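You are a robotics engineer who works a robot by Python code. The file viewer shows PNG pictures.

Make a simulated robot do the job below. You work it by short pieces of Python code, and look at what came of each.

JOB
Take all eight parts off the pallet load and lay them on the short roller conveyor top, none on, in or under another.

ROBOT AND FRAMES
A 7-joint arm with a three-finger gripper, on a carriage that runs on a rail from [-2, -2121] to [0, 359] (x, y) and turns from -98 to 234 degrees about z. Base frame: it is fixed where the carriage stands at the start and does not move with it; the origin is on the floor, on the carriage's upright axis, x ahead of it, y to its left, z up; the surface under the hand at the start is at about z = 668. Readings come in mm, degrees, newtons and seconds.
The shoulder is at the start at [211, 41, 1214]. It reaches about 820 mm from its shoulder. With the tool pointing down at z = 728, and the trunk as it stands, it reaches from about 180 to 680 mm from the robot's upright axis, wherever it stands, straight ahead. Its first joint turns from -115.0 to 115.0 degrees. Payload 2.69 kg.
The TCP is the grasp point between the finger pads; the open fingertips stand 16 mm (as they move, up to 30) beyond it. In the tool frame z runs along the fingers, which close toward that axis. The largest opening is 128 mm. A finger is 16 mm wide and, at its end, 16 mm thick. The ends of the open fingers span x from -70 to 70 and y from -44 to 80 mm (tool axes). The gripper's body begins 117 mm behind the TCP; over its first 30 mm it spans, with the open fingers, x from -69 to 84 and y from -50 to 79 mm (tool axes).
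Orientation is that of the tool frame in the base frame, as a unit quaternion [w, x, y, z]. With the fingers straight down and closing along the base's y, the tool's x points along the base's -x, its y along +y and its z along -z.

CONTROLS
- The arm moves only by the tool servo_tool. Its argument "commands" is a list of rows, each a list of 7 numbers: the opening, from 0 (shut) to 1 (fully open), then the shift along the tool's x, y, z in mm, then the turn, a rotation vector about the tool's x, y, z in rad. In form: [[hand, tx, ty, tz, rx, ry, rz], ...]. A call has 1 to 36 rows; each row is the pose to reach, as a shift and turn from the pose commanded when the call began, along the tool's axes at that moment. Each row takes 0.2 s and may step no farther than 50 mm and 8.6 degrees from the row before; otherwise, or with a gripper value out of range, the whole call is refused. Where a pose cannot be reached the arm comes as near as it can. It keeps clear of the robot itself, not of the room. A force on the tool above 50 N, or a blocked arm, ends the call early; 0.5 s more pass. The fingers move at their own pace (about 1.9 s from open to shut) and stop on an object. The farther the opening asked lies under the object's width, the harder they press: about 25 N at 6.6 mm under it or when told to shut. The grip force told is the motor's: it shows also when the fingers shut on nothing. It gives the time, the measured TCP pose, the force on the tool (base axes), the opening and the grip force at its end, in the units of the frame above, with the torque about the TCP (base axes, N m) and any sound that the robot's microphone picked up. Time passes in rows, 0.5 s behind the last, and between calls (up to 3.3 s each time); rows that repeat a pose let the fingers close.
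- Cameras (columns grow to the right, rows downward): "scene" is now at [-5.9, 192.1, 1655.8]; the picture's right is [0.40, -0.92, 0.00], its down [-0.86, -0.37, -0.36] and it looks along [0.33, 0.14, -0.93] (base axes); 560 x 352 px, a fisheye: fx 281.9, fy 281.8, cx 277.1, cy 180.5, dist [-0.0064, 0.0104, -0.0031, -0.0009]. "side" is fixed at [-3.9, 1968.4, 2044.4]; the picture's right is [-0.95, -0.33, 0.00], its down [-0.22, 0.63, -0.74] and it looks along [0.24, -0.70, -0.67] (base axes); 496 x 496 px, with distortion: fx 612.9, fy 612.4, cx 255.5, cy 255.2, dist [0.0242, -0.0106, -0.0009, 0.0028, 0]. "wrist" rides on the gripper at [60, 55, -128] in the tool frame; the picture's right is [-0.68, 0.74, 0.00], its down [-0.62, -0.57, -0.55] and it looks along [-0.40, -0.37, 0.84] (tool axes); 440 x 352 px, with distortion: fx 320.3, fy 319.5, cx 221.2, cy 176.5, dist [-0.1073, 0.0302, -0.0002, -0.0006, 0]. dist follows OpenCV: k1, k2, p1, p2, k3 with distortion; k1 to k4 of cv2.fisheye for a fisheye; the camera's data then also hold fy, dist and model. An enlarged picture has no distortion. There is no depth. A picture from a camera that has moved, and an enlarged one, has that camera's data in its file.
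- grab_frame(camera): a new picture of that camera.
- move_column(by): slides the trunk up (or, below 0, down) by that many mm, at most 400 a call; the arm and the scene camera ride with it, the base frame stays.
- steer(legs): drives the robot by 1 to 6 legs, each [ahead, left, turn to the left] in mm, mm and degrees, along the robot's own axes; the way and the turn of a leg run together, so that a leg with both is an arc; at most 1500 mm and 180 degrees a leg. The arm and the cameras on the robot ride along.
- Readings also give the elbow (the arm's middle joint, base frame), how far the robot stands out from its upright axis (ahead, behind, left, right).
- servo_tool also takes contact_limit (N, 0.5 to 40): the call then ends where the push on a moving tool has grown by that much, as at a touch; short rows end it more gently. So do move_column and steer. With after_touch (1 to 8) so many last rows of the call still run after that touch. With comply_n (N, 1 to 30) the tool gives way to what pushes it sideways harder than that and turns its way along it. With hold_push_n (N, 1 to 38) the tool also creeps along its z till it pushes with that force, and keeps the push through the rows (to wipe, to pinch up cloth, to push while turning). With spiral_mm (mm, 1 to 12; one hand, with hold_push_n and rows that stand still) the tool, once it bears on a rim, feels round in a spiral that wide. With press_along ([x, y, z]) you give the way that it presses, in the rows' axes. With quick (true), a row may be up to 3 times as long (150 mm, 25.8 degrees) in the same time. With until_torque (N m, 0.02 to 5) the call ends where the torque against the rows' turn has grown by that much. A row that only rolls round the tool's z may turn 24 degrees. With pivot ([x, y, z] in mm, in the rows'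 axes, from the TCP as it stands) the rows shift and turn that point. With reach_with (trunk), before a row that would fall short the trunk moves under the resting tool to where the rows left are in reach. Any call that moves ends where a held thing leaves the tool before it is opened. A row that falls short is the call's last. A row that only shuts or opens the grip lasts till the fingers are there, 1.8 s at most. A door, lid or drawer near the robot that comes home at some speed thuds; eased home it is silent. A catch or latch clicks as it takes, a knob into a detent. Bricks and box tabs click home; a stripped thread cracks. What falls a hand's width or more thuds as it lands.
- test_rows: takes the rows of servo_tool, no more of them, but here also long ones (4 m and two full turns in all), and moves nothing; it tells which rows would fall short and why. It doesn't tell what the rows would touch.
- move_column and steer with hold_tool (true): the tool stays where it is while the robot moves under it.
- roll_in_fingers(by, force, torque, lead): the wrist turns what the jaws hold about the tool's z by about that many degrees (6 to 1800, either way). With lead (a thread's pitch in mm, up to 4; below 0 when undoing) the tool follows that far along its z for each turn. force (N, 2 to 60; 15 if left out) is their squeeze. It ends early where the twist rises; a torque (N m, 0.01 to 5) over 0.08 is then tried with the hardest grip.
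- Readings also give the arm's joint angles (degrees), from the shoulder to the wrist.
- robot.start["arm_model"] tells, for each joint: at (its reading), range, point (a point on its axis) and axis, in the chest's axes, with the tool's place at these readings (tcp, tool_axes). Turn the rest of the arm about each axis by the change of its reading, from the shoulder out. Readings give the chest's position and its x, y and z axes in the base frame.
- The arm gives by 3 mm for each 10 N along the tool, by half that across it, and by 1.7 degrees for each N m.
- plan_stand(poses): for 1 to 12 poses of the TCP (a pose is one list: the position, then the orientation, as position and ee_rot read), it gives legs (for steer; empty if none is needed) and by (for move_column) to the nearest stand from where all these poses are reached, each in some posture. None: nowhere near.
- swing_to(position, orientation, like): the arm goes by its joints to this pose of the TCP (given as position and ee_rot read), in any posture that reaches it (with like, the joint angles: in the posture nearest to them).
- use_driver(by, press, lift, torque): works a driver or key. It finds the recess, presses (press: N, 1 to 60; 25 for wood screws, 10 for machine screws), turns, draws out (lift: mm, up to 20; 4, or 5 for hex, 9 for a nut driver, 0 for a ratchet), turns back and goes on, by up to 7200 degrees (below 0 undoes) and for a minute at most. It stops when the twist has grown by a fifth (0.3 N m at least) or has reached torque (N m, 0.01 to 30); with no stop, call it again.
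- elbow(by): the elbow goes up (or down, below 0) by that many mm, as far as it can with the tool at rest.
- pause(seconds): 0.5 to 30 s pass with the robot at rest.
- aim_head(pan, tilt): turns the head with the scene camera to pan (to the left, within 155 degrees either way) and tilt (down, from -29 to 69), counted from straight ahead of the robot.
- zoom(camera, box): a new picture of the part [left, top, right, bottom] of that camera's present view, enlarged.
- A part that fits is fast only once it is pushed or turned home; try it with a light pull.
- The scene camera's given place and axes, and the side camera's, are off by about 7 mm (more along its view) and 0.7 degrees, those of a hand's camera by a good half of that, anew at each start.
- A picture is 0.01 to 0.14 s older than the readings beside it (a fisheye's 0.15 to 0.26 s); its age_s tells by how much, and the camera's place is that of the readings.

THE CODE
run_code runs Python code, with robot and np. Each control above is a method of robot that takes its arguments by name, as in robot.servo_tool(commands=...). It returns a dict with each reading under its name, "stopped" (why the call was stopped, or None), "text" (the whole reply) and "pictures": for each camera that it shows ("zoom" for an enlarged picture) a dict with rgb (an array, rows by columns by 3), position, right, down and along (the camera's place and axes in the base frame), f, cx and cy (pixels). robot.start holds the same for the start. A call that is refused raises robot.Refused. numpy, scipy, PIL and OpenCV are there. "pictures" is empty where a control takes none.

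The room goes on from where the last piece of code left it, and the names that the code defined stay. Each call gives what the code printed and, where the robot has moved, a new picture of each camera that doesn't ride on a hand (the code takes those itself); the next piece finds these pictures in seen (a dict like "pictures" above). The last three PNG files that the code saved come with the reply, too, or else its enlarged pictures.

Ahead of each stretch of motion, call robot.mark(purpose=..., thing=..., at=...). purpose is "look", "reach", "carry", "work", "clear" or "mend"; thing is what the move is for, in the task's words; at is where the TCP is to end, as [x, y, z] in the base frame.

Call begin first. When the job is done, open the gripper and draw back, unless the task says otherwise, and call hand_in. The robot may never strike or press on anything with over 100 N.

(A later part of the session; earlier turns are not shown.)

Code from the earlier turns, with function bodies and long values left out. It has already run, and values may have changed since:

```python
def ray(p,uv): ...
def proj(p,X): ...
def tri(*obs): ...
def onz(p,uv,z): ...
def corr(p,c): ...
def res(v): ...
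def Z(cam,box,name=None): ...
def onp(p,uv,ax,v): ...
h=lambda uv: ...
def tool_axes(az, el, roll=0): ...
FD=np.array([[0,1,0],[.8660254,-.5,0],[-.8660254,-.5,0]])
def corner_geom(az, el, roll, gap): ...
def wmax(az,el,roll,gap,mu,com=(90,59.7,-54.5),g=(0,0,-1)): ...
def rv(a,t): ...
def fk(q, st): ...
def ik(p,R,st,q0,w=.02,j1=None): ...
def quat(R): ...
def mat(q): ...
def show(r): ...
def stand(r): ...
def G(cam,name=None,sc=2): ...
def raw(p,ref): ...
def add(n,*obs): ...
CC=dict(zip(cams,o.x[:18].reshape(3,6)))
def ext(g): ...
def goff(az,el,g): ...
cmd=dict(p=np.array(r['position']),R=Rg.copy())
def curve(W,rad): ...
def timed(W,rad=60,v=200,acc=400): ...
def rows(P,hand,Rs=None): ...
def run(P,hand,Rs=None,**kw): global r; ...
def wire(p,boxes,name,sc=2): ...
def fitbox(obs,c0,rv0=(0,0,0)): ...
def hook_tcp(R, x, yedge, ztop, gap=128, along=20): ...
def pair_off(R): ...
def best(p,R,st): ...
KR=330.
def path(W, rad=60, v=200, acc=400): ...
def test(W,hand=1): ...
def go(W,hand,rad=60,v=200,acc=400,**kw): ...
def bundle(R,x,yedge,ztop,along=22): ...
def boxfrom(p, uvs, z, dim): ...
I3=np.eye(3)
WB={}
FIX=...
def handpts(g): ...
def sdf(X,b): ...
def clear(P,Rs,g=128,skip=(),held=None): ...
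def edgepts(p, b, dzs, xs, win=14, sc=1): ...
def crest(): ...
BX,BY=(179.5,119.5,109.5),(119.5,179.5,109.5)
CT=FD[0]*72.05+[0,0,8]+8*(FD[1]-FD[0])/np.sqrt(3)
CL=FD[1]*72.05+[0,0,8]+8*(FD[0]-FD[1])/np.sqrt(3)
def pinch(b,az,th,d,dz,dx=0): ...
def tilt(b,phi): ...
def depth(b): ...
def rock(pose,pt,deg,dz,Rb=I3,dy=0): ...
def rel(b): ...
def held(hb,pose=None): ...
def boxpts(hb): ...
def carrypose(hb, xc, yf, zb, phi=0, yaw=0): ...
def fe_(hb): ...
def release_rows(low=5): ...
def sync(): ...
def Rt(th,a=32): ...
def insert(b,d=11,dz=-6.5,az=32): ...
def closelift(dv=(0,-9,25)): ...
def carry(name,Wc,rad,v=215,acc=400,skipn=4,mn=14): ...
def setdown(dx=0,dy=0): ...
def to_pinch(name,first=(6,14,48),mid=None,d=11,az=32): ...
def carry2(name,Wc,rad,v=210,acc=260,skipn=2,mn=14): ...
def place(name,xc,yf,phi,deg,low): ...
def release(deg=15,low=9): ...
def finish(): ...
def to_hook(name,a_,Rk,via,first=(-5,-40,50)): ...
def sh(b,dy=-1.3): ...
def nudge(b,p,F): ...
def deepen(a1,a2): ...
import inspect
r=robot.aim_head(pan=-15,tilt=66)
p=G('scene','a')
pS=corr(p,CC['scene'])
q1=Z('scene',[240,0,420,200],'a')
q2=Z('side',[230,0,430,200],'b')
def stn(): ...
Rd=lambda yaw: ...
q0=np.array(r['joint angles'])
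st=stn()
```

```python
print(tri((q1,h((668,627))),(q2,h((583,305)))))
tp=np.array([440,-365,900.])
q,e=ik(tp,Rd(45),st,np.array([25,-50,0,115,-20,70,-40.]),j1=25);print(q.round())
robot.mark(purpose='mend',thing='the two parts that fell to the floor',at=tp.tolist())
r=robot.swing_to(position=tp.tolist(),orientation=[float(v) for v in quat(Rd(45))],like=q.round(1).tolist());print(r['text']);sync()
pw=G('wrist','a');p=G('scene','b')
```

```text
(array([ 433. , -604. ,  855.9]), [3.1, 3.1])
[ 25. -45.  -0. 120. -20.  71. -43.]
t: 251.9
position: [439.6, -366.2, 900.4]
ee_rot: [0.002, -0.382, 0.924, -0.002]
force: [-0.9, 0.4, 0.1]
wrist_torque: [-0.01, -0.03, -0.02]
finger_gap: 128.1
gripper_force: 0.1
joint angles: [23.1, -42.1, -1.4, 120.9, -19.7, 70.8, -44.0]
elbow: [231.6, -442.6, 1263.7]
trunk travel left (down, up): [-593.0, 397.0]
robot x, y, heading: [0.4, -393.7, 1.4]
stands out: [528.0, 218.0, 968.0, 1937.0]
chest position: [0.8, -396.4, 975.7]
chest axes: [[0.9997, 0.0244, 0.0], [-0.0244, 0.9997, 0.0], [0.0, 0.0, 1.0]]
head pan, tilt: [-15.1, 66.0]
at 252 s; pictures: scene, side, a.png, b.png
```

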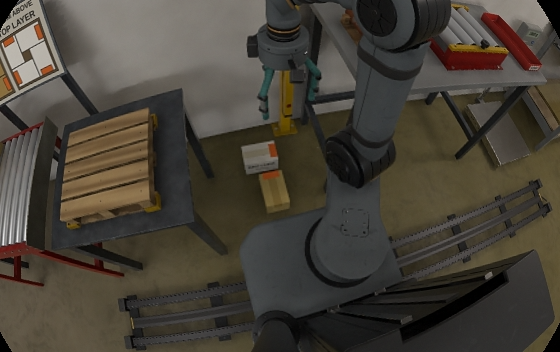

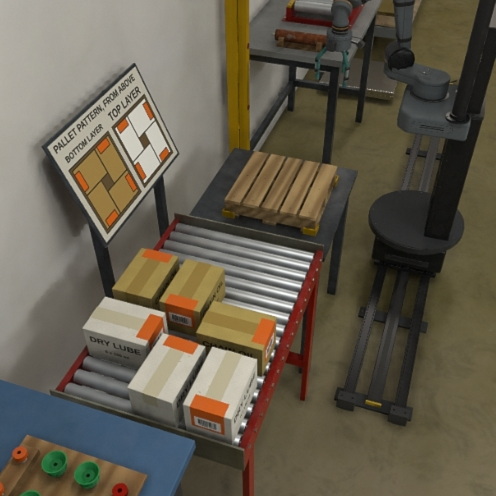

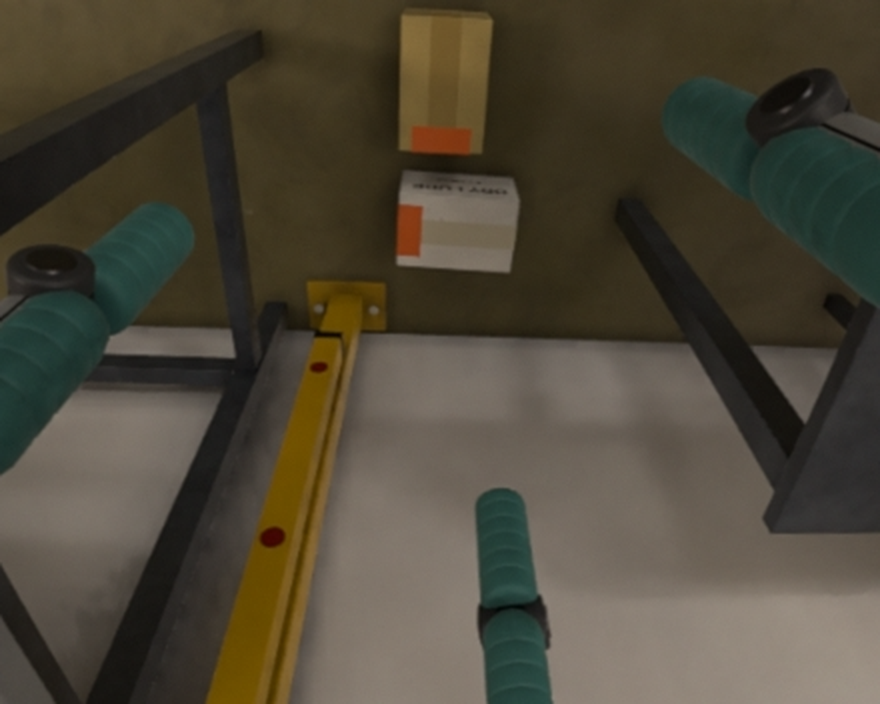

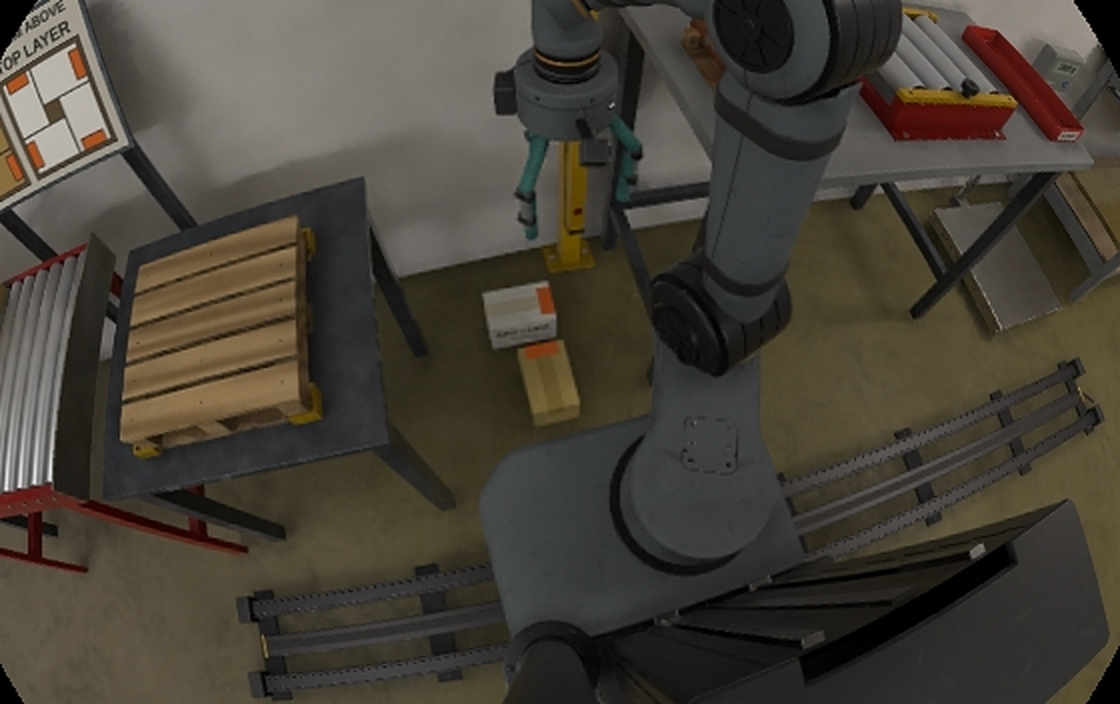

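```python
pa=Z('wrist',[155,0,295,140],'a');pb=Z('scene',[225,135,305,215],'b')
```

```text
at 252 s; pictures: a.png, b.png
```

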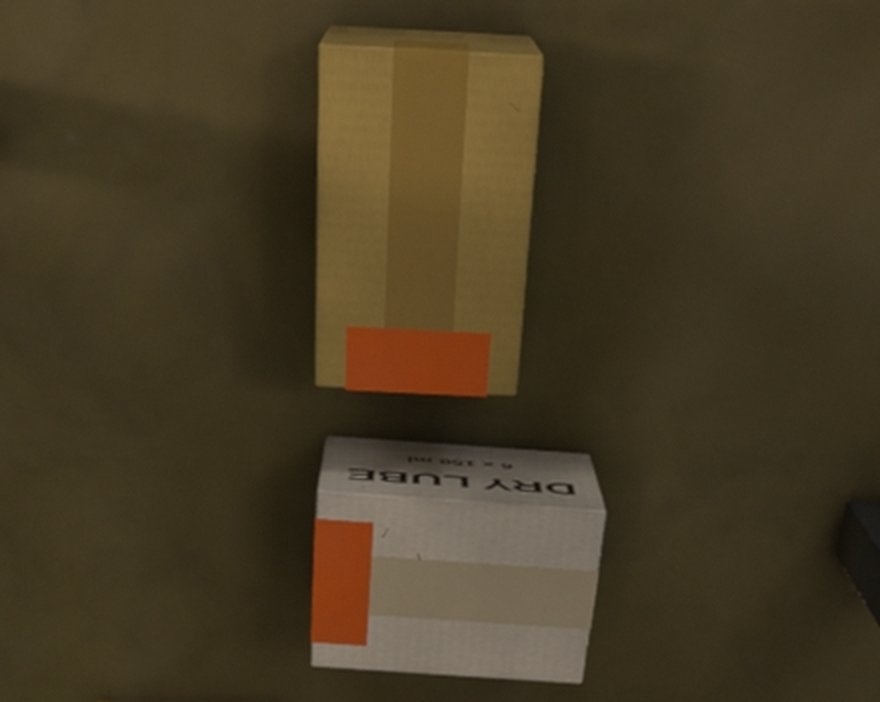

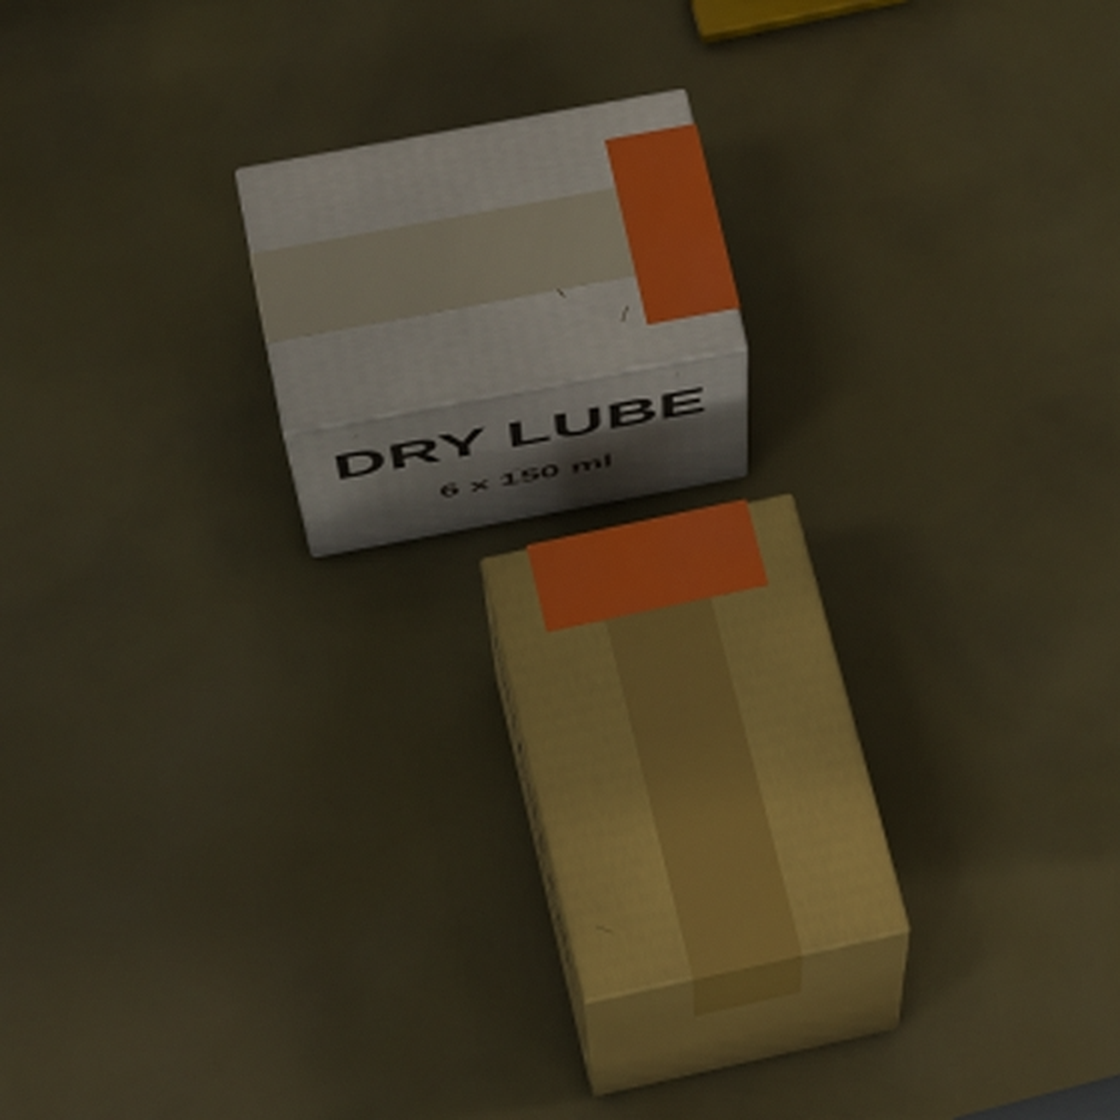

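```python
print(BX,BY)
b3a=boxfrom(pa,{'--':(319,43),'-+':(544,53),'+-':(316,386),'++':(517,395)},109.5,BX)
b3b=boxfrom(pb,{'--':(910,930),'-+':(584,1003),'+-':(793,493),'++':(480,558)},109.5,BX)
t4a=boxfrom(pa,{'--':(316,490),'-+':(606,510),'+-':(311,666),'++':(583,683)},109.5,BY)
t4b=boxfrom(pb,{'--':(748,346),'-+':(285,435),'+-':(685,89),'++':(235,170)},109.5,BY)
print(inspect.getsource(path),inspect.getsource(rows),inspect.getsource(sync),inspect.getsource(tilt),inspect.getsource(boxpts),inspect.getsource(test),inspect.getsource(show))
```

```text
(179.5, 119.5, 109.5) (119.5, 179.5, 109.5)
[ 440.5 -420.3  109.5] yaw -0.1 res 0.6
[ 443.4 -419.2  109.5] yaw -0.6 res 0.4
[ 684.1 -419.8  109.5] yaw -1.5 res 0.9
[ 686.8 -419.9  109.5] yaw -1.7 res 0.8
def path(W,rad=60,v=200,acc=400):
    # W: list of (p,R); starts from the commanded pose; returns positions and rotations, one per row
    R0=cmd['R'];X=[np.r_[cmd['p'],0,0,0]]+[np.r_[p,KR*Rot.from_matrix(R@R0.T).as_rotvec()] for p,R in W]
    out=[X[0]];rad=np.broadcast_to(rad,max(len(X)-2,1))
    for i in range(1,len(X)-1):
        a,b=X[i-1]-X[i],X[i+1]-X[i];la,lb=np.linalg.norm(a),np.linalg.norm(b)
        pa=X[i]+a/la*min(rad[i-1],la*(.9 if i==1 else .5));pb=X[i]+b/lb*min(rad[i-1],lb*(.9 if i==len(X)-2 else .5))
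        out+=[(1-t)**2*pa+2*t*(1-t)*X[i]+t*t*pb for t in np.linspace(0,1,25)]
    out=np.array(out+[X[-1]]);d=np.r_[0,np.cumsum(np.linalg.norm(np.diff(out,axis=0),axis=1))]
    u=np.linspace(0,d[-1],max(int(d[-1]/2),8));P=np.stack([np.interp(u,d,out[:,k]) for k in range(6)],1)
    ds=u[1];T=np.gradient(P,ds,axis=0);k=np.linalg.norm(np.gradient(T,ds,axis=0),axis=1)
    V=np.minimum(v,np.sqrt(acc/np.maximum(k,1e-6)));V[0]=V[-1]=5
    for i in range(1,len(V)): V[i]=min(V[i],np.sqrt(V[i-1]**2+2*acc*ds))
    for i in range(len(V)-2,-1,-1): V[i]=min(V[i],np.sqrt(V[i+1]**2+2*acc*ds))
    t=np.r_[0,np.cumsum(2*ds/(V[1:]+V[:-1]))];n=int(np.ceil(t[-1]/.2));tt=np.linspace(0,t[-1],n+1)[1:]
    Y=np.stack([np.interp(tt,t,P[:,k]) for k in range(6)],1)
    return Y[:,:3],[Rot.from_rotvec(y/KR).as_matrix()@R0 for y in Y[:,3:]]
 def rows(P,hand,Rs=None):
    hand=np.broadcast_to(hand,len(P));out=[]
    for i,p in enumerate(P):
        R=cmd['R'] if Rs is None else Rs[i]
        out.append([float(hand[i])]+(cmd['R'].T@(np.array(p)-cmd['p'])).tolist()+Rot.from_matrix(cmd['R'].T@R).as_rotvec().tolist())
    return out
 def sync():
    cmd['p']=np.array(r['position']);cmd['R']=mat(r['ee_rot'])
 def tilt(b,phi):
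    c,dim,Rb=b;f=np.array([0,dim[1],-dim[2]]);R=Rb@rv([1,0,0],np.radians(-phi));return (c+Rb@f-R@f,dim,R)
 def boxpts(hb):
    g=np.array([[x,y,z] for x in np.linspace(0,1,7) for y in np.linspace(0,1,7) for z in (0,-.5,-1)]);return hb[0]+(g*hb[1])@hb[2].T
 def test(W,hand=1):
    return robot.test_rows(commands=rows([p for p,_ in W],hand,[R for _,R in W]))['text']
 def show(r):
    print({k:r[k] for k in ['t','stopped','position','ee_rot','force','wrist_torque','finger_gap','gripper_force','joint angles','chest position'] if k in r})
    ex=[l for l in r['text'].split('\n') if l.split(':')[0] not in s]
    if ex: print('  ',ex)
at 252 s; pictures: none, as the robot has not moved
```

```python
WB['B3']=(np.array([441.5,-420,109.5]),BX,rv([0,0,1],np.radians(-.3)))
WB['T4']=(np.array([685.,-419.8,109.5]),BY,rv([0,0,1],np.radians(-1.6)))
Rx90=rv([1,0,0],-np.pi/2)   # top faces +y, gripped face up
b3s=(np.array([441.5,-191,119.5]),BX,Rx90)
qn=np.array(r['joint angles'])
print(KR)
for az in (45,60,75):
    p,R=pinch(b3s,az,0,13,0);hb=(R.T@(b3s[0]-p),BX,R.T@b3s[2])
    q,e=ik(p,R,(-396.5,1.4,576),qn);print('az',az,'floor',p.round(),q.round(),round(e,1),fk(q,(-396.5,1.4,576))[2][[1,3,5]].round().tolist())
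    X=p+handpts(128)[:,:3]@R.T;print('  F3 clr',(sdf(X[22:33],b3s)-handpts(128)[22:33,3]).min().round(),'cam',(sdf(X[33:],b3s)-handpts(128)[33:,3]).min().round())
    for xc,yf in ((375,715),(600,622),(655,622)):
      for yc in (0,150,300):
        pp=carrypose(hb,xc,yf,735,15);st=(yc,0,976)
        q2,e=ik(*pp,st,np.array([-20,-30,50,110,-80,80,-100.]));q3,e3=ik(*rock(pp,CT,20,-15),st,q2)
        print('  ',xc,yc,q2.round(),round(e,1),q3[4:].round(),round(e3,1),fk(q2,st)[2][[5]].round().tolist())
```

```text
330.0
az 45 floor [ 555. -245.  138.] [ 37. -90.  84. 103.  65. -58.  -7.] 0.0 [[188.0, -486.0, 556.0], [354.0, -249.0, 571.0], [357.0, -245.0, 336.0]]
  F3 clr 54.0 cam 45.0
   375 0 [ -45.  -41.   65.   87. -150.   70. -171.] 0.0 [-160.   42. -172.] 22.3 [[201.0, 525.0, 875.0]]
   375 150 [ -25.  -66.   56.  120. -160.   92. -161.] 0.0 [-153.   72. -172.] 0.0 [[201.0, 525.0, 875.0]]
   375 300 [  11. -104.   55.  134. -164.  103. -156.] 0.1 [-147.   78. -169.] 0.0 [[201.0, 525.0, 875.0]]
   600 0 [  -7.  -56.   73.   67. -164.   49. -162.] 0.0 [-164.   37. -172.] 0.0 [[426.0, 432.0, 875.0]]
   600 150 [  55. -111.   80.   48. -164.   34. -159.] 0.1 [-164.   44. -172.] 2.3 [[426.0, 432.0, 875.0]]
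   600 300 [  97. -135.   98.    2. -136.   -7. -172.] 38.7 [-162.  -25. -152.] 26.8 [[447.0, 460.0, 896.0]]
   655 0 [  -7.  -50.   79.   51. -164.   37. -160.] 0.0 [-162.   26. -172.] 0.0 [[481.0, 432.0, 875.0]]
   655 150 [  48. -100.   86.   33. -164.   24. -156.] 0.1 [-163.   32. -172.] 0.1 [[481.0, 432.0, 875.0]]
   655 300 [  89. -127.   98.    2. -137.   -6. -172.] 26.1 [-153.   -9. -170.] 0.0 [[473.0, 454.0, 896.0]]
az 60 floor [ 562. -245.  131.] [ 25. -68.  76. 108.  49. -39. -15.] 0.0 [[204.0, -458.0, 556.0], [410.0, -258.0, 609.0], [422.0, -245.0, 374.0]]
  F3 clr 32.0 cam 66.0
   375 0 [ -22.  -59.   66.   81. -164.   55. -159.] 0.0 [-150.   34. -172.] 0.0 [[266.0, 488.0, 885.0]]
   375 150 [  41. -120.   69.   74. -164.   49. -158.] 0.1 [-149.   42. -172.] 0.0 [[266.0, 488.0, 885.0]]
   375 300 [  52. -131.   53.  107. -164.   66. -159.] 53.8 [-164.   40. -163.] 3.6 [[223.0, 533.0, 914.0]]
   600 0 [  14.  -71.   99.    2. -135.   -3. -172.] 0.3 [-148.    3. -172.] 0.0 [[491.0, 395.0, 885.0]]
   600 150 [  58. -107.   97.    2. -132.  -11. -172.] 21.4 [-158.  -20. -153.] 0.0 [[480.0, 408.0, 904.0]]
   600 300 [  94. -128.   93.    2. -123.  -31. -172.] 57.1 [-133.  -41. -172.] 0.4 [[482.0, 430.0, 942.0]]
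   655 0 [   2.  -53.   98.    2. -133.   -9. -172.] 15.1 [-152.  -11. -163.] 0.0 [[536.0, 401.0, 898.0]]
   655 150 [  45.  -91.   96.    2. -130.  -15. -172.] 29.4 [-149.  -23. -162.] 0.0 [[531.0, 412.0, 912.0]]
   655 300 [  77. -110.   93.    2. -123.  -31. -172.] 58.0 [-133.  -41. -172.] 1.7 [[532.0, 429.0, 943.0]]
az 75 floor [ 568. -245.  124.] [  7. -36.  73. 106.  36. -16. -28.] 0.0 [[216.0, -409.0, 556.0], [462.0, -265.0, 626.0], [496.0, -245.0, 394.0]]
  F3 clr 15.0 cam 90.0
   375 0 [  13.  -88.   92.   17. -164.    5. -142.] 0.1 [-154.    5. -158.] 0.0 [[339.0, 468.0, 890.0]]
   375 150 [  68. -133.   97.    2. -128.  -12. -172.] 10.4 [-162.  -27. -136.] 0.0 [[334.0, 474.0, 900.0]]
   375 300 [  59. -133.   51.   96. -164.   40. -155.] 108.2 [-164.   15. -156.] 52.9 [[253.0, 551.0, 954.0]]
   600 0 [   6.  -57.   94.    2. -122.  -27. -172.] 40.4 [-134.  -39. -165.] 0.0 [[541.0, 389.0, 930.0]]
   600 150 [  45.  -89.   93.    2. -117.  -37. -172.] 52.5 [-128.  -46. -169.] 0.0 [[546.0, 398.0, 945.0]]
   600 300 [  73. -102.   90.    2. -107.  -56. -172.] 70.8 [-119.  -61. -172.] 7.1 [[561.0, 402.0, 965.0]]
   655 0 [  -9.  -35.   93.    2. -119.  -35. -172.] 54.1 [-123.  -51. -172.] 6.4 [[586.0, 390.0, 942.0]]
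   655 150 [  31.  -70.   92.    2. -115.  -42. -172.] 59.5 [-123.  -51. -172.] 0.0 [[599.0, 399.0, 952.0]]
   655 300 [  56.  -83.   90.    2. -106.  -59. -172.] 73.3 [-118.  -64. -172.] 11.7 [[615.0, 400.0, 967.0]]
at 252 s; pictures: none, as the robot has not moved
```

```python
robot.mark(purpose='mend',thing='brown part that fell to the floor',at=[440,-365,500])
r=robot.move_column(by=-400);show(r);sync()
pa=Z('wrist',[110,0,350,240],'a')
R45=pinch(b3s,45,0,13,0)[1];S2=FD[1]*9+[0,0,16.5]
print(R45.round(2),R45@S2)
q0=np.array(r['joint angles']);st=stn()
tp=np.array([531,-310,117.5])-R45@S2+[-40,0,95]
for j1 in (5,20,35):
    q,e=ik(tp,R45,st,np.array([j1,-60,70,115,50,-58,-10.]),j1=j1);print(q.round(),round(e,1),fk(q,st)[2][[1,3,5]].round().tolist())
    F=[fk(q0+(q-q0)*t,st) for t in np.linspace(0,1,11)]
    print([f[0].round().tolist() for f in F]);clear([f[0] for f in F],[f[1] for f in F])
```

```text
{'t': 257.4, 'stopped': None, 'position': [440.3, -364.9, 500.8], 'ee_rot': [0.002, -0.382, 0.924, -0.002], 'force': [-0.8, 0.2, 0.5], 'wrist_torque': [0.0, 0.02, 0.03], 'finger_gap': 128.1, 'gripper_force': 0.1, 'joint angles': [24.7, -44.7, -0.8, 120.1, -19.8, 71.0, -43.1], 'chest position': [-0.6, -396.3, 576.6]}
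[[-0.61 -0.35  0.71]
 [-0.5   0.87  0.  ]
 [-0.61 -0.35 -0.71]] [  8.4852814   -7.79422862 -14.84924238]
[  6. -65.  80. 147.  68. -91.  37.] 21.0 [[216.0, -408.0, 557.0], [358.0, -156.0, 593.0], [287.0, -283.0, 408.0]]
[[440.0, -365.0, 501.0], [460.0, -318.0, 455.0], [472.0, -276.0, 408.0], [478.0, -243.0, 363.0], [481.0, -224.0, 319.0], [483.0, -218.0, 279.0], [484.0, -226.0, 246.0], [485.0, -243.0, 222.0], [487.0, -264.0, 209.0], [489.0, -282.0, 208.0], [488.0, -292.0, 214.0]]
table2:163 table2:197 table:179 table:154 table:140 B3:137 B3:102 B3:74 B3:60 B3:58 B3:65
[ 20. -81.  73. 147.  66. -84.  31.] 0.0 [[209.0, -445.0, 557.0], [342.0, -193.0, 626.0], [285.0, -302.0, 425.0]]
[[440.0, -365.0, 501.0], [457.0, -322.0, 458.0], [467.0, -282.0, 415.0], [471.0, -252.0, 373.0], [473.0, -232.0, 332.0], [474.0, -226.0, 295.0], [475.0, -232.0, 263.0], [476.0, -248.0, 239.0], [479.0, -268.0, 226.0], [481.0, -288.0, 222.0], [483.0, -302.0, 227.0]]
table2:163 table2:193 legA:182 legA:158 legA:144 legA:139 B3:117 B3:91 B3:76 B3:72 B3:77
[ 35. -96.  69. 139.  66. -73.  18.] 0.0 [[191.0, -482.0, 557.0], [321.0, -233.0, 648.0], [285.0, -302.0, 425.0]]
[[440.0, -365.0, 501.0], [456.0, -323.0, 463.0], [466.0, -285.0, 425.0], [472.0, -253.0, 387.0], [474.0, -232.0, 350.0], [476.0, -222.0, 314.0], [477.0, -225.0, 281.0], [478.0, -238.0, 255.0], [479.0, -258.0, 236.0], [481.0, -281.0, 227.0], [483.0, -302.0, 227.0]]
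table2:163 table2:189 table:183 legA:160 legA:145 legA:138 B3:134 B3:105 B3:85 B3:76 B3:77
at 257 s; pictures: scene, side, a.png
```

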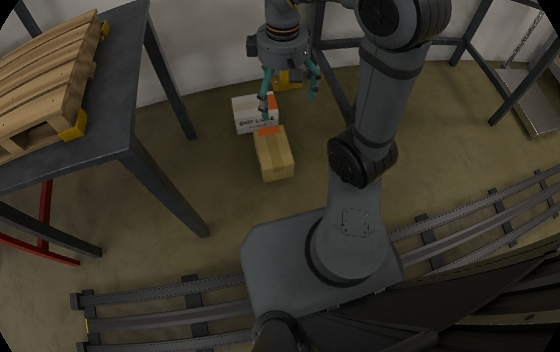

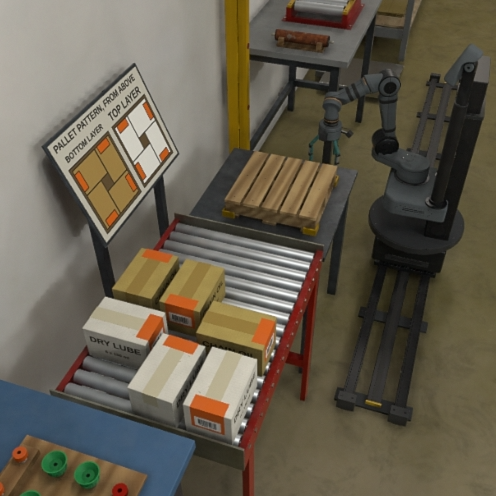

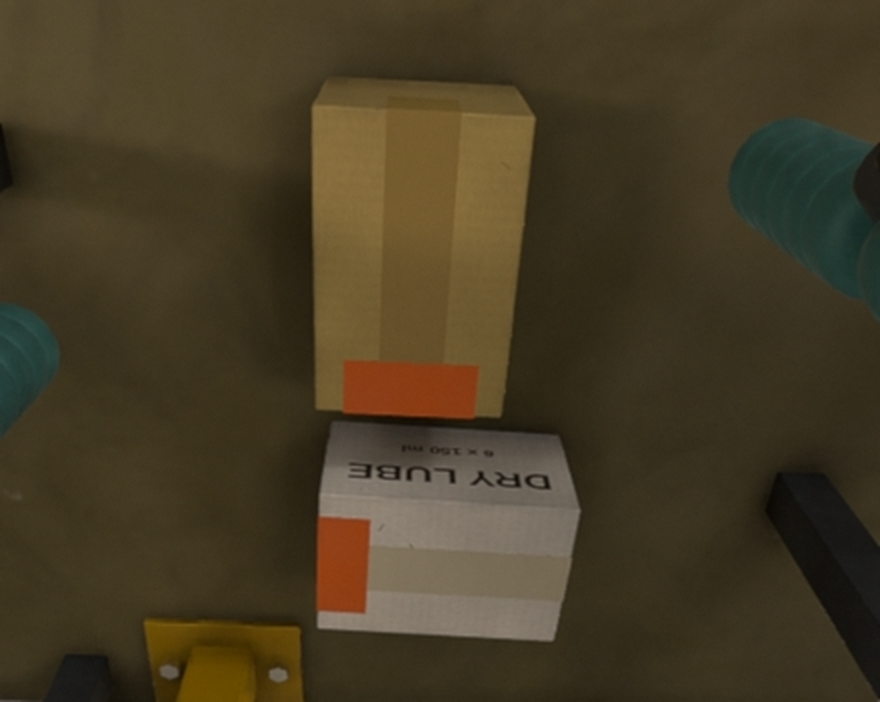

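```python
b3a=boxfrom(pa,{'--':(312,105),'-+':(535,115),'+-':(315,409),'++':(503,417)},109.5,BX)
t4a=boxfrom(pa,{'--':(320,492),'-+':(580,509),'+-':(317,628),'++':(554,640)},109.5,BY)
AZ=55
R55=pinch(b3s,AZ,0,13,0)[1]
def armclr(q,st):
    J=fk(q,st)[2];X=np.r_[np.linspace(J[2],J[3],6),np.linspace(J[3],J[4],3),np.linspace(J[4],J[5],4)];rad=np.r_[75,55,55,55,55,72,72,55,48,48,45,45,55]
    d={n:(sdf(X,b)-rad).min() for n,b in {**WB,**FIX}.items()};n=min(d,key=d.get);return f'{n}:{d[n]:.0f}'
for tip in ([520,-310,190],[531,-310,117],[531,-215,82],[531,-165,95]):
    tp=np.array(tip)-R55@S2
    for j1 in (5,20,35):
        q,e=ik(tp,R55,st,np.array([j1,-60,70,115,50,-58,-10.]),j1=j1);print(tip,q.round(),round(e,1),fk(q,st)[2][[3,5]].round().tolist(),armclr(q,st))
```

```text
[ 440.  -420.   109.5] yaw -0.1 res 0.7
[ 682.2 -419.2  109.5] yaw -1.6 res 0.6
[520, -310, 190] [  5. -40.  70. 147.  45. -80.  15.] 0.0 [[442.0, -236.0, 644.0], [354.0, -302.0, 435.0]] table:93
[520, -310, 190] [ 20. -63.  66. 140.  47. -67.  10.] 0.0 [[406.0, -250.0, 659.0], [354.0, -302.0, 435.0]] table:107
[520, -310, 190] [ 35. -81.  64. 132.  50. -55.   1.] 0.0 [[375.0, -279.0, 669.0], [354.0, -302.0, 435.0]] table:136
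[531, -310, 117] [  5. -38.  84. 132.  43. -80.  14.] 0.0 [[454.0, -240.0, 571.0], [365.0, -302.0, 362.0]] table:109
[531, -310, 117] [ 20. -61.  81. 126.  46. -68.  11.] 0.0 [[422.0, -250.0, 585.0], [365.0, -302.0, 362.0]] table:114
[531, -310, 117] [ 35. -80.  79. 119.  48. -57.   2.] 0.0 [[392.0, -274.0, 595.0], [365.0, -302.0, 362.0]] table:135
[531, -215, 82] [  5. -57.  86. 112.  53. -56.   5.] 0.0 [[390.0, -173.0, 559.0], [365.0, -207.0, 327.0]] apron:48
[531, -215, 82] [ 20. -75.  86. 104.  59. -48.  -5.] 0.0 [[367.0, -203.0, 563.0], [365.0, -207.0, 327.0]] apron:77
[531, -215, 82] [ 35. -91.  86.  94.  68. -40. -20.] 0.0 [[345.0, -238.0, 560.0], [365.0, -207.0, 327.0]] legA:104
[531, -165, 95] [  5. -63.  83. 106.  62. -47.  -6.] 0.0 [[365.0, -156.0, 576.0], [365.0, -157.0, 340.0]] apron:29
[531, -165, 95] [ 20. -80.  84.  96.  73. -40. -21.] 0.0 [[347.0, -191.0, 573.0], [365.0, -157.0, 340.0]] legA:57
[531, -165, 95] [ 35. -95.  86.  83.  87. -36. -40.] 0.0 [[327.0, -227.0, 562.0], [365.0, -157.0, 340.0]] legA:57
at 257 s; pictures: none, as the robot has not moved
```

```python
WB['B3']=(np.array([440.5,-420,109.5]),BX,rv([0,0,1],np.radians(-.1)))
WB['T4']=(np.array([683.,-419.4,109.5]),BY,rv([0,0,1],np.radians(-1.6)))
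Rx=lambda d:rv([1,0,0],np.radians(d))
Rtip=Rx(8)@R55
tp=np.array([515,-313,190])-Rtip@S2
q,e=ik(tp,Rtip,st,np.array([35,-80,65,130,50,-55,0.]),j1=35);print(q.round(),e)
F=[fk(q0+(q-q0)*t,st) for t in np.linspace(0,1,11)];m=clear([f[0] for f in F],[f[1] for f in F]);print([armclr(q0+(q-q0)*t,st) for t in np.linspace(0,1,11)])
assert m.min()>30 and e<1
tc=np.array([530.5,-310.5,117.5])-Rtip@S2
robot.mark(purpose='mend',thing='brown part on the floor, to roll it onto its side',at=tc.round().tolist())
r=robot.swing_to(position=tp.tolist(),orientation=[float(v) for v in quat(Rtip)],like=q.round(1).tolist());show(r);sync();print(r['elbow'])
assert not r['stopped'] and r['joint angles'][5]<0
ks=(1-np.cos(np.linspace(0,np.pi,10)[1:]))/2
run([cmd['p']+(tc+[0,0,9]-cmd['p'])*k for k in ks],0,[Rtip]*9)
run([tc+[0,0,z] for z in (6,3,1,-1,-3,-5,-7)],0,[Rtip]*7,contact_limit=5)
tipp=lambda:np.array(r['position'])+mat(r['ee_rot'])@S2
print(tipp().round(1),r['elbow'])
```

```text
[ 35. -76.  66. 138.  39. -68.  17.] 0.006766996345481956
table2:163 table2:180 table2:200 table:199 table:191 B3:176 B3:142 B3:112 B3:87 B3:67 B3:52
['table2:154', 'table2:145', 'table2:138', 'table2:137', 'table2:142', 'table2:152', 'table2:165', 'table2:181', 'table:187', 'table:168', 'table:153']
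{'t': 260.8, 'stopped': None, 'position': [508.5, -307.5, 206.0], 'ee_rot': [0.306, -0.228, 0.924, -0.012], 'force': [0.4, 0.0, -0.3], 'wrist_torque': [-0.02, 0.01, 0.03], 'finger_gap': 128.1, 'gripper_force': 0.0, 'joint angles': [36.4, -76.9, 64.9, 138.2, 38.9, -66.4, 15.7], 'chest position': [-0.6, -396.2, 572.5]}
[395.3, -300.1, 661.5]
{'t': 262.8, 'stopped': None, 'position': [526.0, -305.6, 145.2], 'ee_rot': [0.308, -0.223, 0.925, -0.016], 'force': [0.6, 0.3, 0.4], 'wrist_torque': [-0.02, -0.02, -0.01], 'finger_gap': 2.0, 'gripper_force': 25.3, 'joint angles': [35.4, -74.1, 77.7, 125.6, 38.4, -67.0, 15.2], 'chest position': [-0.6, -396.1, 572.5]}
   ["joints allow a turn about the tool's z of: [200.0, -190.0]"]
  off [ 1.3 -0.6  1.7] [-0.1 -0.2 -0.4]
{'t': 264.1, 'stopped': "stopped in row 4: the force on the tool changed by as much as was asked; the commanded pose now lies on the row's line, as far along as the tool got", 'position': [526.8, -305.3, 139.7], 'ee_rot': [0.308, -0.223, 0.925, -0.016], 'force': [-0.8, 0.5, 2.9], 'wrist_torque': [0.07, 0.02, 0.02], 'finger_gap': 2.0, 'gripper_force': 24.8, 'joint angles': [35.3, -74.1, 78.7, 124.8, 38.4, -67.2, 15.3], 'chest position': [-0.7, -396.2, 572.5]}
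   ["joints allow a turn about the tool's z of: [200.0, -190.0]", "stopped in row 4: the force on the tool changed by as much as was asked; the commanded pose now lies on the row's line, as far along as the tool got"]
[ 532.6 -310.9  122.7] [409.7, -293.2, 594.7]
at 264 s; pictures: scene, side
```

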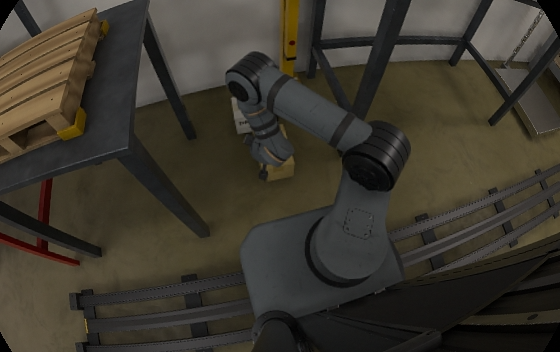

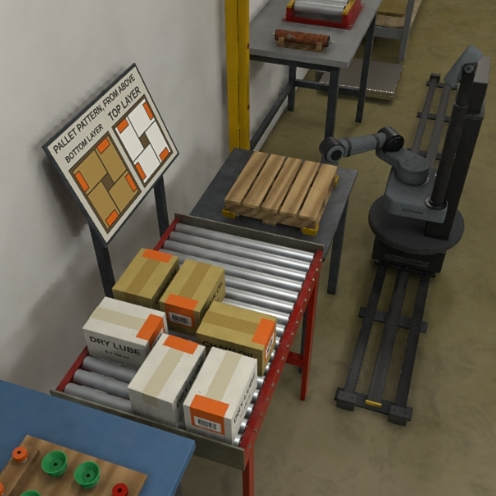

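```python
pw=G('wrist','a');pz=Z('wrist',[130,40,330,240],'b')
```

```text
at 264 s; pictures: a.png, b.png
```

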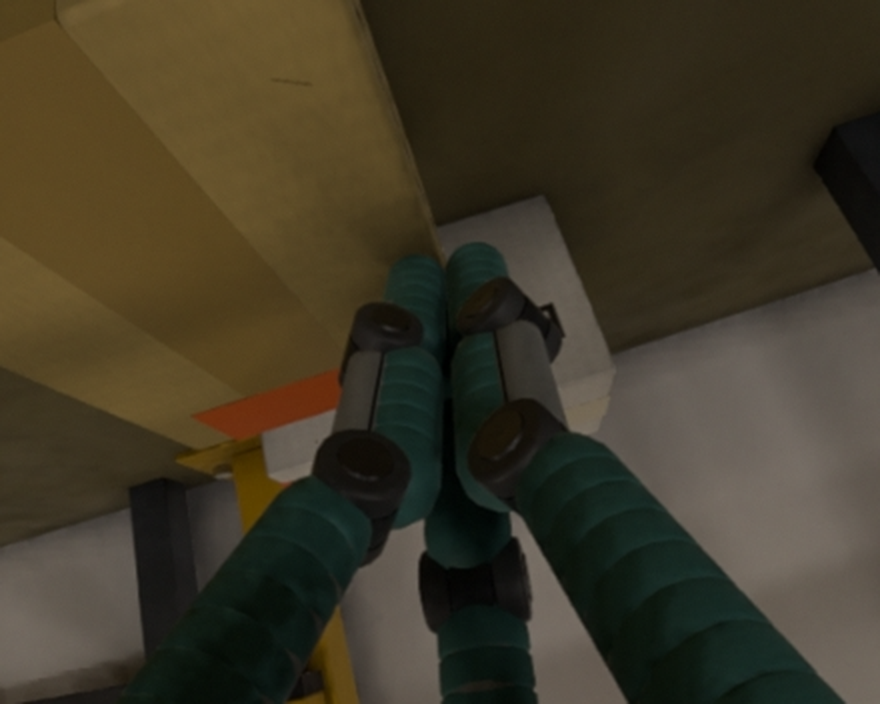

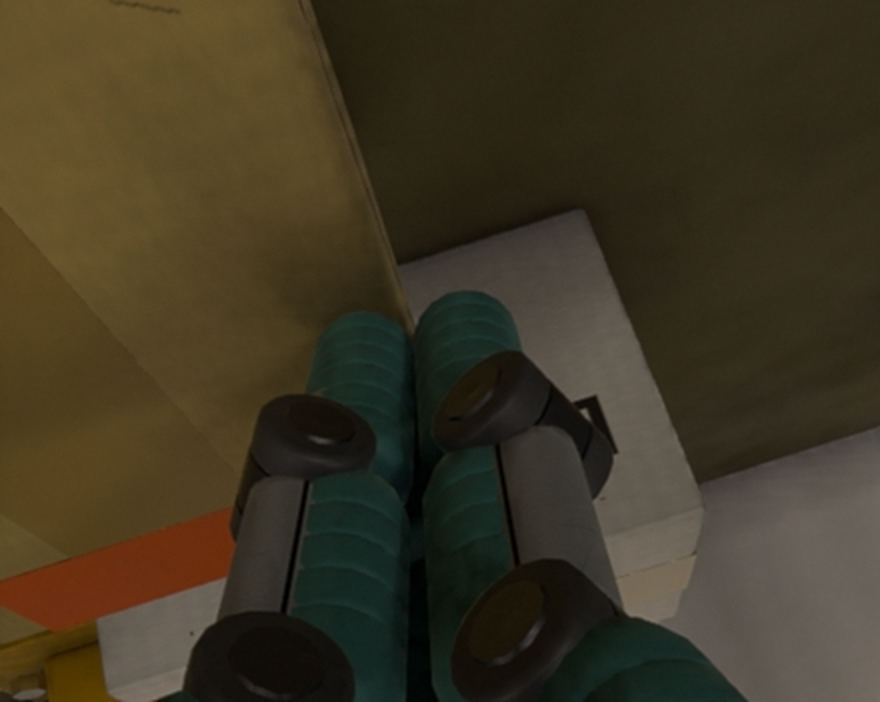

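```python
print(onz(pz,h((310,30)),111).round(1),onz(pz,h((400,295)),111).round(1))
S2=FD[1]*9+[0,0,20.]
t0=tipp()+[0,0,.6];a0=10.
def arc(th,press,lean):
    t=np.radians(th);a=a0+8*np.radians(th-(8-lean))
    c=t0+[0,a0-a*np.cos(t)+117.5*np.sin(t),a*np.sin(t)+117.5*np.cos(t)-117.5]-press*np.array([0,np.sin(t)*.5,np.cos(t*.5)])
    R=Rx(lean)@R55;return c-R@S2,R
cmd['R']=Rtip
W=[arc(0,3.5,8),arc(0,7,8)]
run([p for p,_ in W],0,[R for _,R in W]);print(tipp().round(1))
```

```text
[ 476.1 -300.4  111. ] [ 531.5 -301.1  111. ]
{'t': 264.6, 'stopped': None, 'position': [525.2, -304.6, 138.6], 'ee_rot': [0.308, -0.224, 0.924, -0.017], 'force': [-4.2, 0.4, 14.7], 'wrist_torque': [-0.11, 0.05, -0.09], 'finger_gap': 2.0, 'gripper_force': 24.8, 'joint angles': [35.3, -74.3, 79.2, 124.4, 38.8, -67.5, 15.4], 'chest position': [-1.6, -396.0, 573.9]}
   ["joints allow a turn about the tool's z of: [200.0, -190.0]"]
  off [-1.6  0.8  5.3] [-0.3 -0.2 -0.3]
[ 533.  -309.8  118.8]
at 265 s; pictures: scene, side
```

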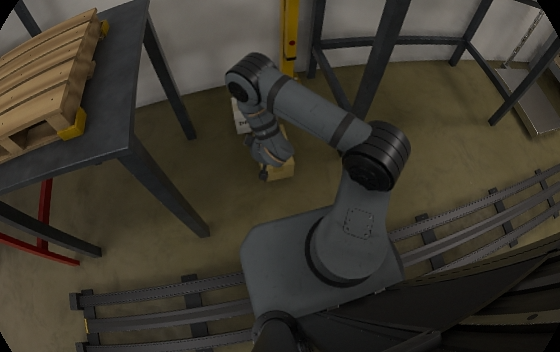

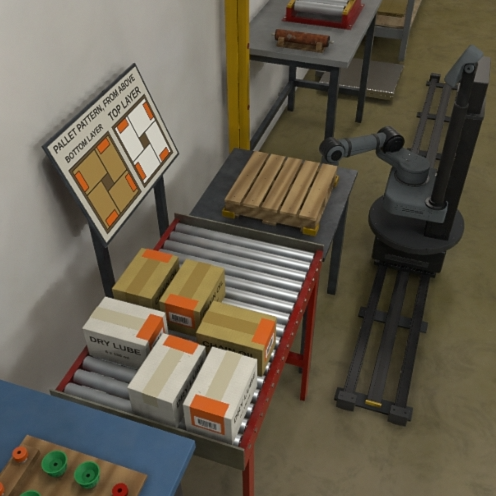

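```python
def arcs(L):
    W=[arc(*l) for l in L];run([p+[-.15*l[1],0,0] for (p,_),l in zip(W,L)],0,[R for _,R in W]);print(tipp().round(1),r['elbow'])
arcs([(0,10,8),(.3,12.5,8),(1.5,12.5,8),(3.5,12.5,7.6),(6,12.5,7),(9,12,6.4),(12,11.5,5.8),(14,11,5.4)])
pw=G('wrist','a')
```

```text
{'t': 266.5, 'stopped': None, 'position': [525.4, -275.2, 136.8], 'ee_rot': [0.31, -0.231, 0.921, -0.038], 'force': [1.6, -2.4, 21.7], 'wrist_torque': [-0.26, -0.16, 0.0], 'finger_gap': 2.0, 'gripper_force': 25.0, 'joint angles': [29.4, -74.7, 79.4, 122.3, 45.0, -64.0, 13.0], 'chest position': [-1.8, -396.0, 573.5]}
   ["joints allow a turn about the tool's z of: [220.0, -190.0]"]
  off [0.2 3.5 8.3] [-0.1 -1.1 -0.2]
[ 533.5 -281.2  117.3] [397.3, -258.7, 590.2]
at 267 s; pictures: scene, side, a.png
```

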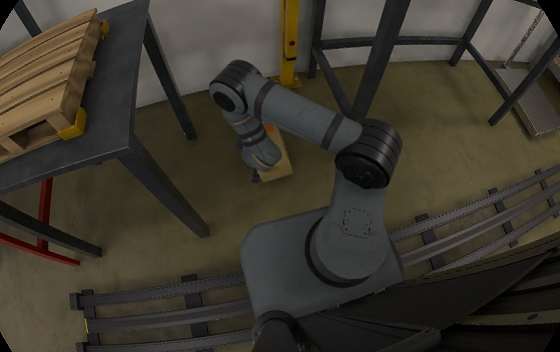

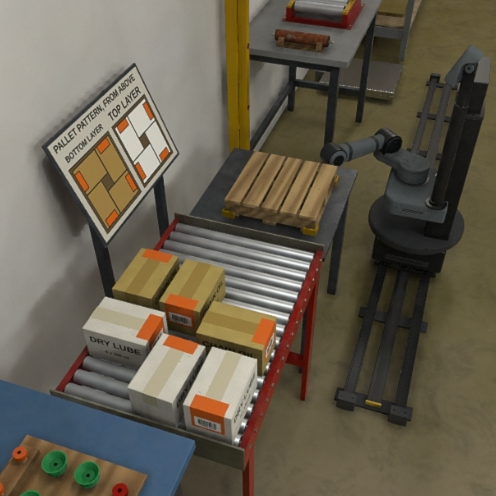

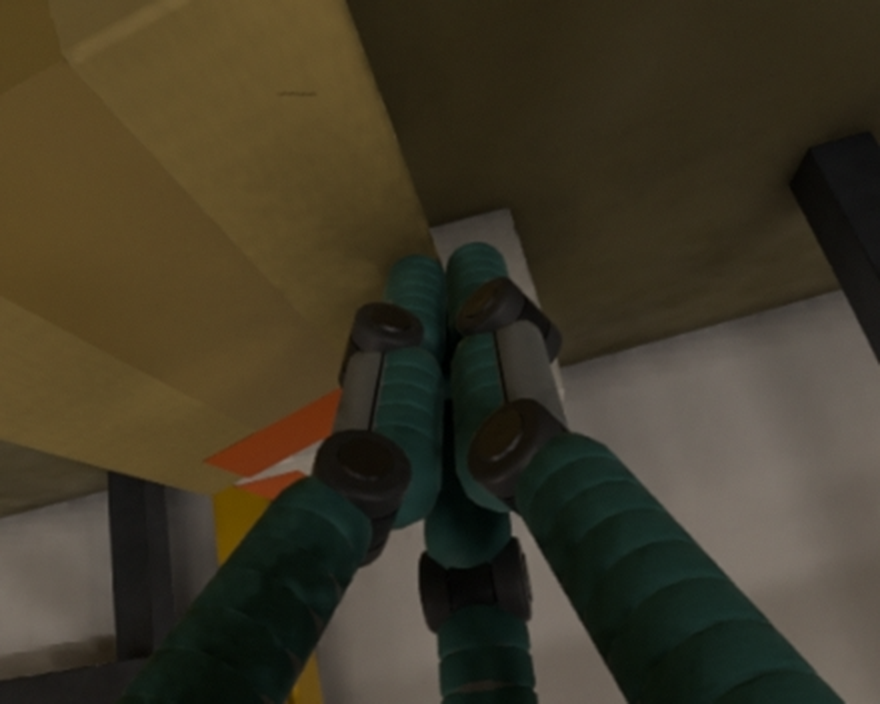

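```python
arcs([(16,10.5,5),(20,9.5,4),(25,8.5,3),(30,7,2),(35,5.5,1),(40,4.5,0),(45,3.5,-1),(50,3,-2),(54,3,-3),(57,3,-3.5),(58,3,-3.5)])
pw=G('wrist','a');print(armclr(np.array(r['joint angles']),stn()))
```

```text
{'t': 269.0, 'stopped': None, 'position': [524.8, -200.3, 95.9], 'ee_rot': [0.286, -0.255, 0.918, -0.105], 'force': [0.4, 3.6, 0.5], 'wrist_torque': [0.07, -0.03, 0.02], 'finger_gap': 2.0, 'gripper_force': 25.0, 'joint angles': [8.0, -63.5, 85.8, 107.4, 61.5, -50.0, -5.6], 'chest position': [-0.4, -395.7, 571.6]}
   ["joints allow a turn about the tool's z of: [280.0, -170.0]"]
  off [-1.6  1.6  0.8] [ 0.2 -0.3  0. ]
[ 532.7 -209.2   77.5] [375.2, -171.2, 558.7]
apron:45
at 269 s; pictures: scene, side, a.png
```

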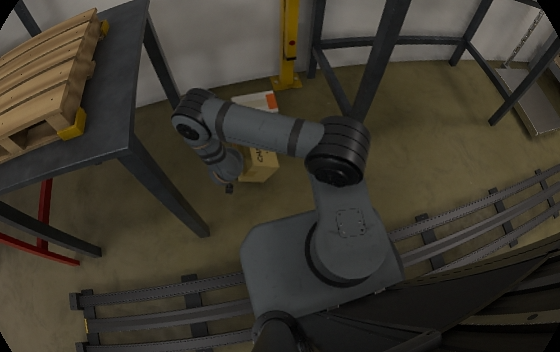

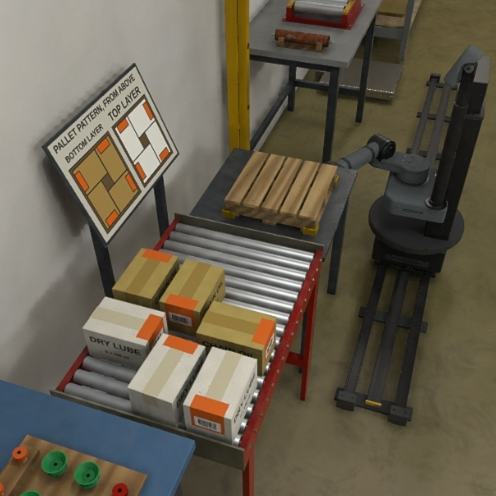

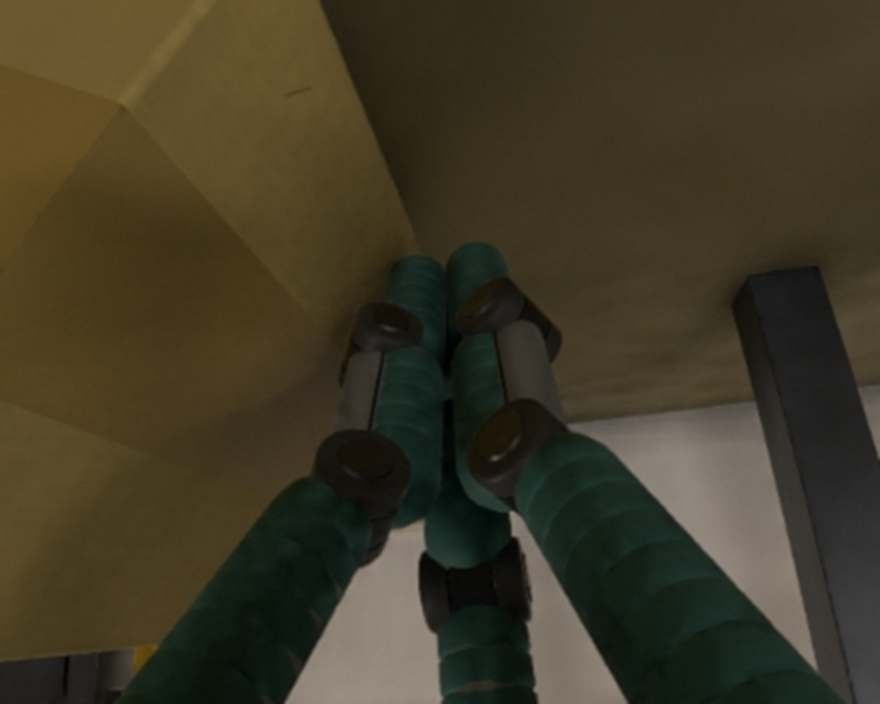

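```python
def tp_(c,lean): R=Rx(lean)@R55;return np.array(c,float)-R@S2,R
Rpre=Rx(10)@R55;CM=(CT+CL)/2
W=[tp_([532,-184,91],2),tp_([531,-168,120],7),tp_([520,-176,172],8),(np.array([490,-250,182.])-Rpre@CM,Rpre)]
P,Rs=path(W,rad=[15,20,25],v=75,acc=250)
tz=np.array([(p+R@S2)[2] for p,R in zip(P,Rs)]);hd=np.maximum.accumulate((tz>165)*1.);print(len(P),hd,P[-1])
P=np.r_[P,[P[-1]]];Rs=Rs+[Rs[-1]];hd=np.r_[hd,1]
run(P,hd,Rs);print(r['elbow'],armclr(np.array(r['joint angles']),stn()))
pw=Z('wrist',[0,0,440,352],'a');ps=Z('scene',[200,110,300,210],'b')
```

```text
16 [0. 0. 0. 0. 0. 0. 0. 0. 0. 1. 1. 1. 1. 1. 1. 1.] [ 514.92134081 -254.72606225  208.80283053]
{'t': 272.5, 'stopped': None, 'position': [514.9, -254.5, 208.3], 'ee_rot': [0.31, -0.221, 0.925, 0.001], 'force': [-0.2, -0.2, -0.4], 'wrist_torque': [-0.04, 0.01, 0.01], 'finger_gap': 128.1, 'gripper_force': 0.0, 'joint angles': [31.7, -79.2, 64.0, 132.8, 42.0, -59.3, 15.1], 'chest position': [-0.4, -395.8, 571.6]}
   ["joints allow a turn about the tool's z of: [210.0, -190.0]"]
  off [-0.   0.2 -0.5] [-0.2  0.1 -0. ]
[377.1, -270.3, 665.7] table:124
at 273 s; pictures: scene, side, a.png, b.png
```

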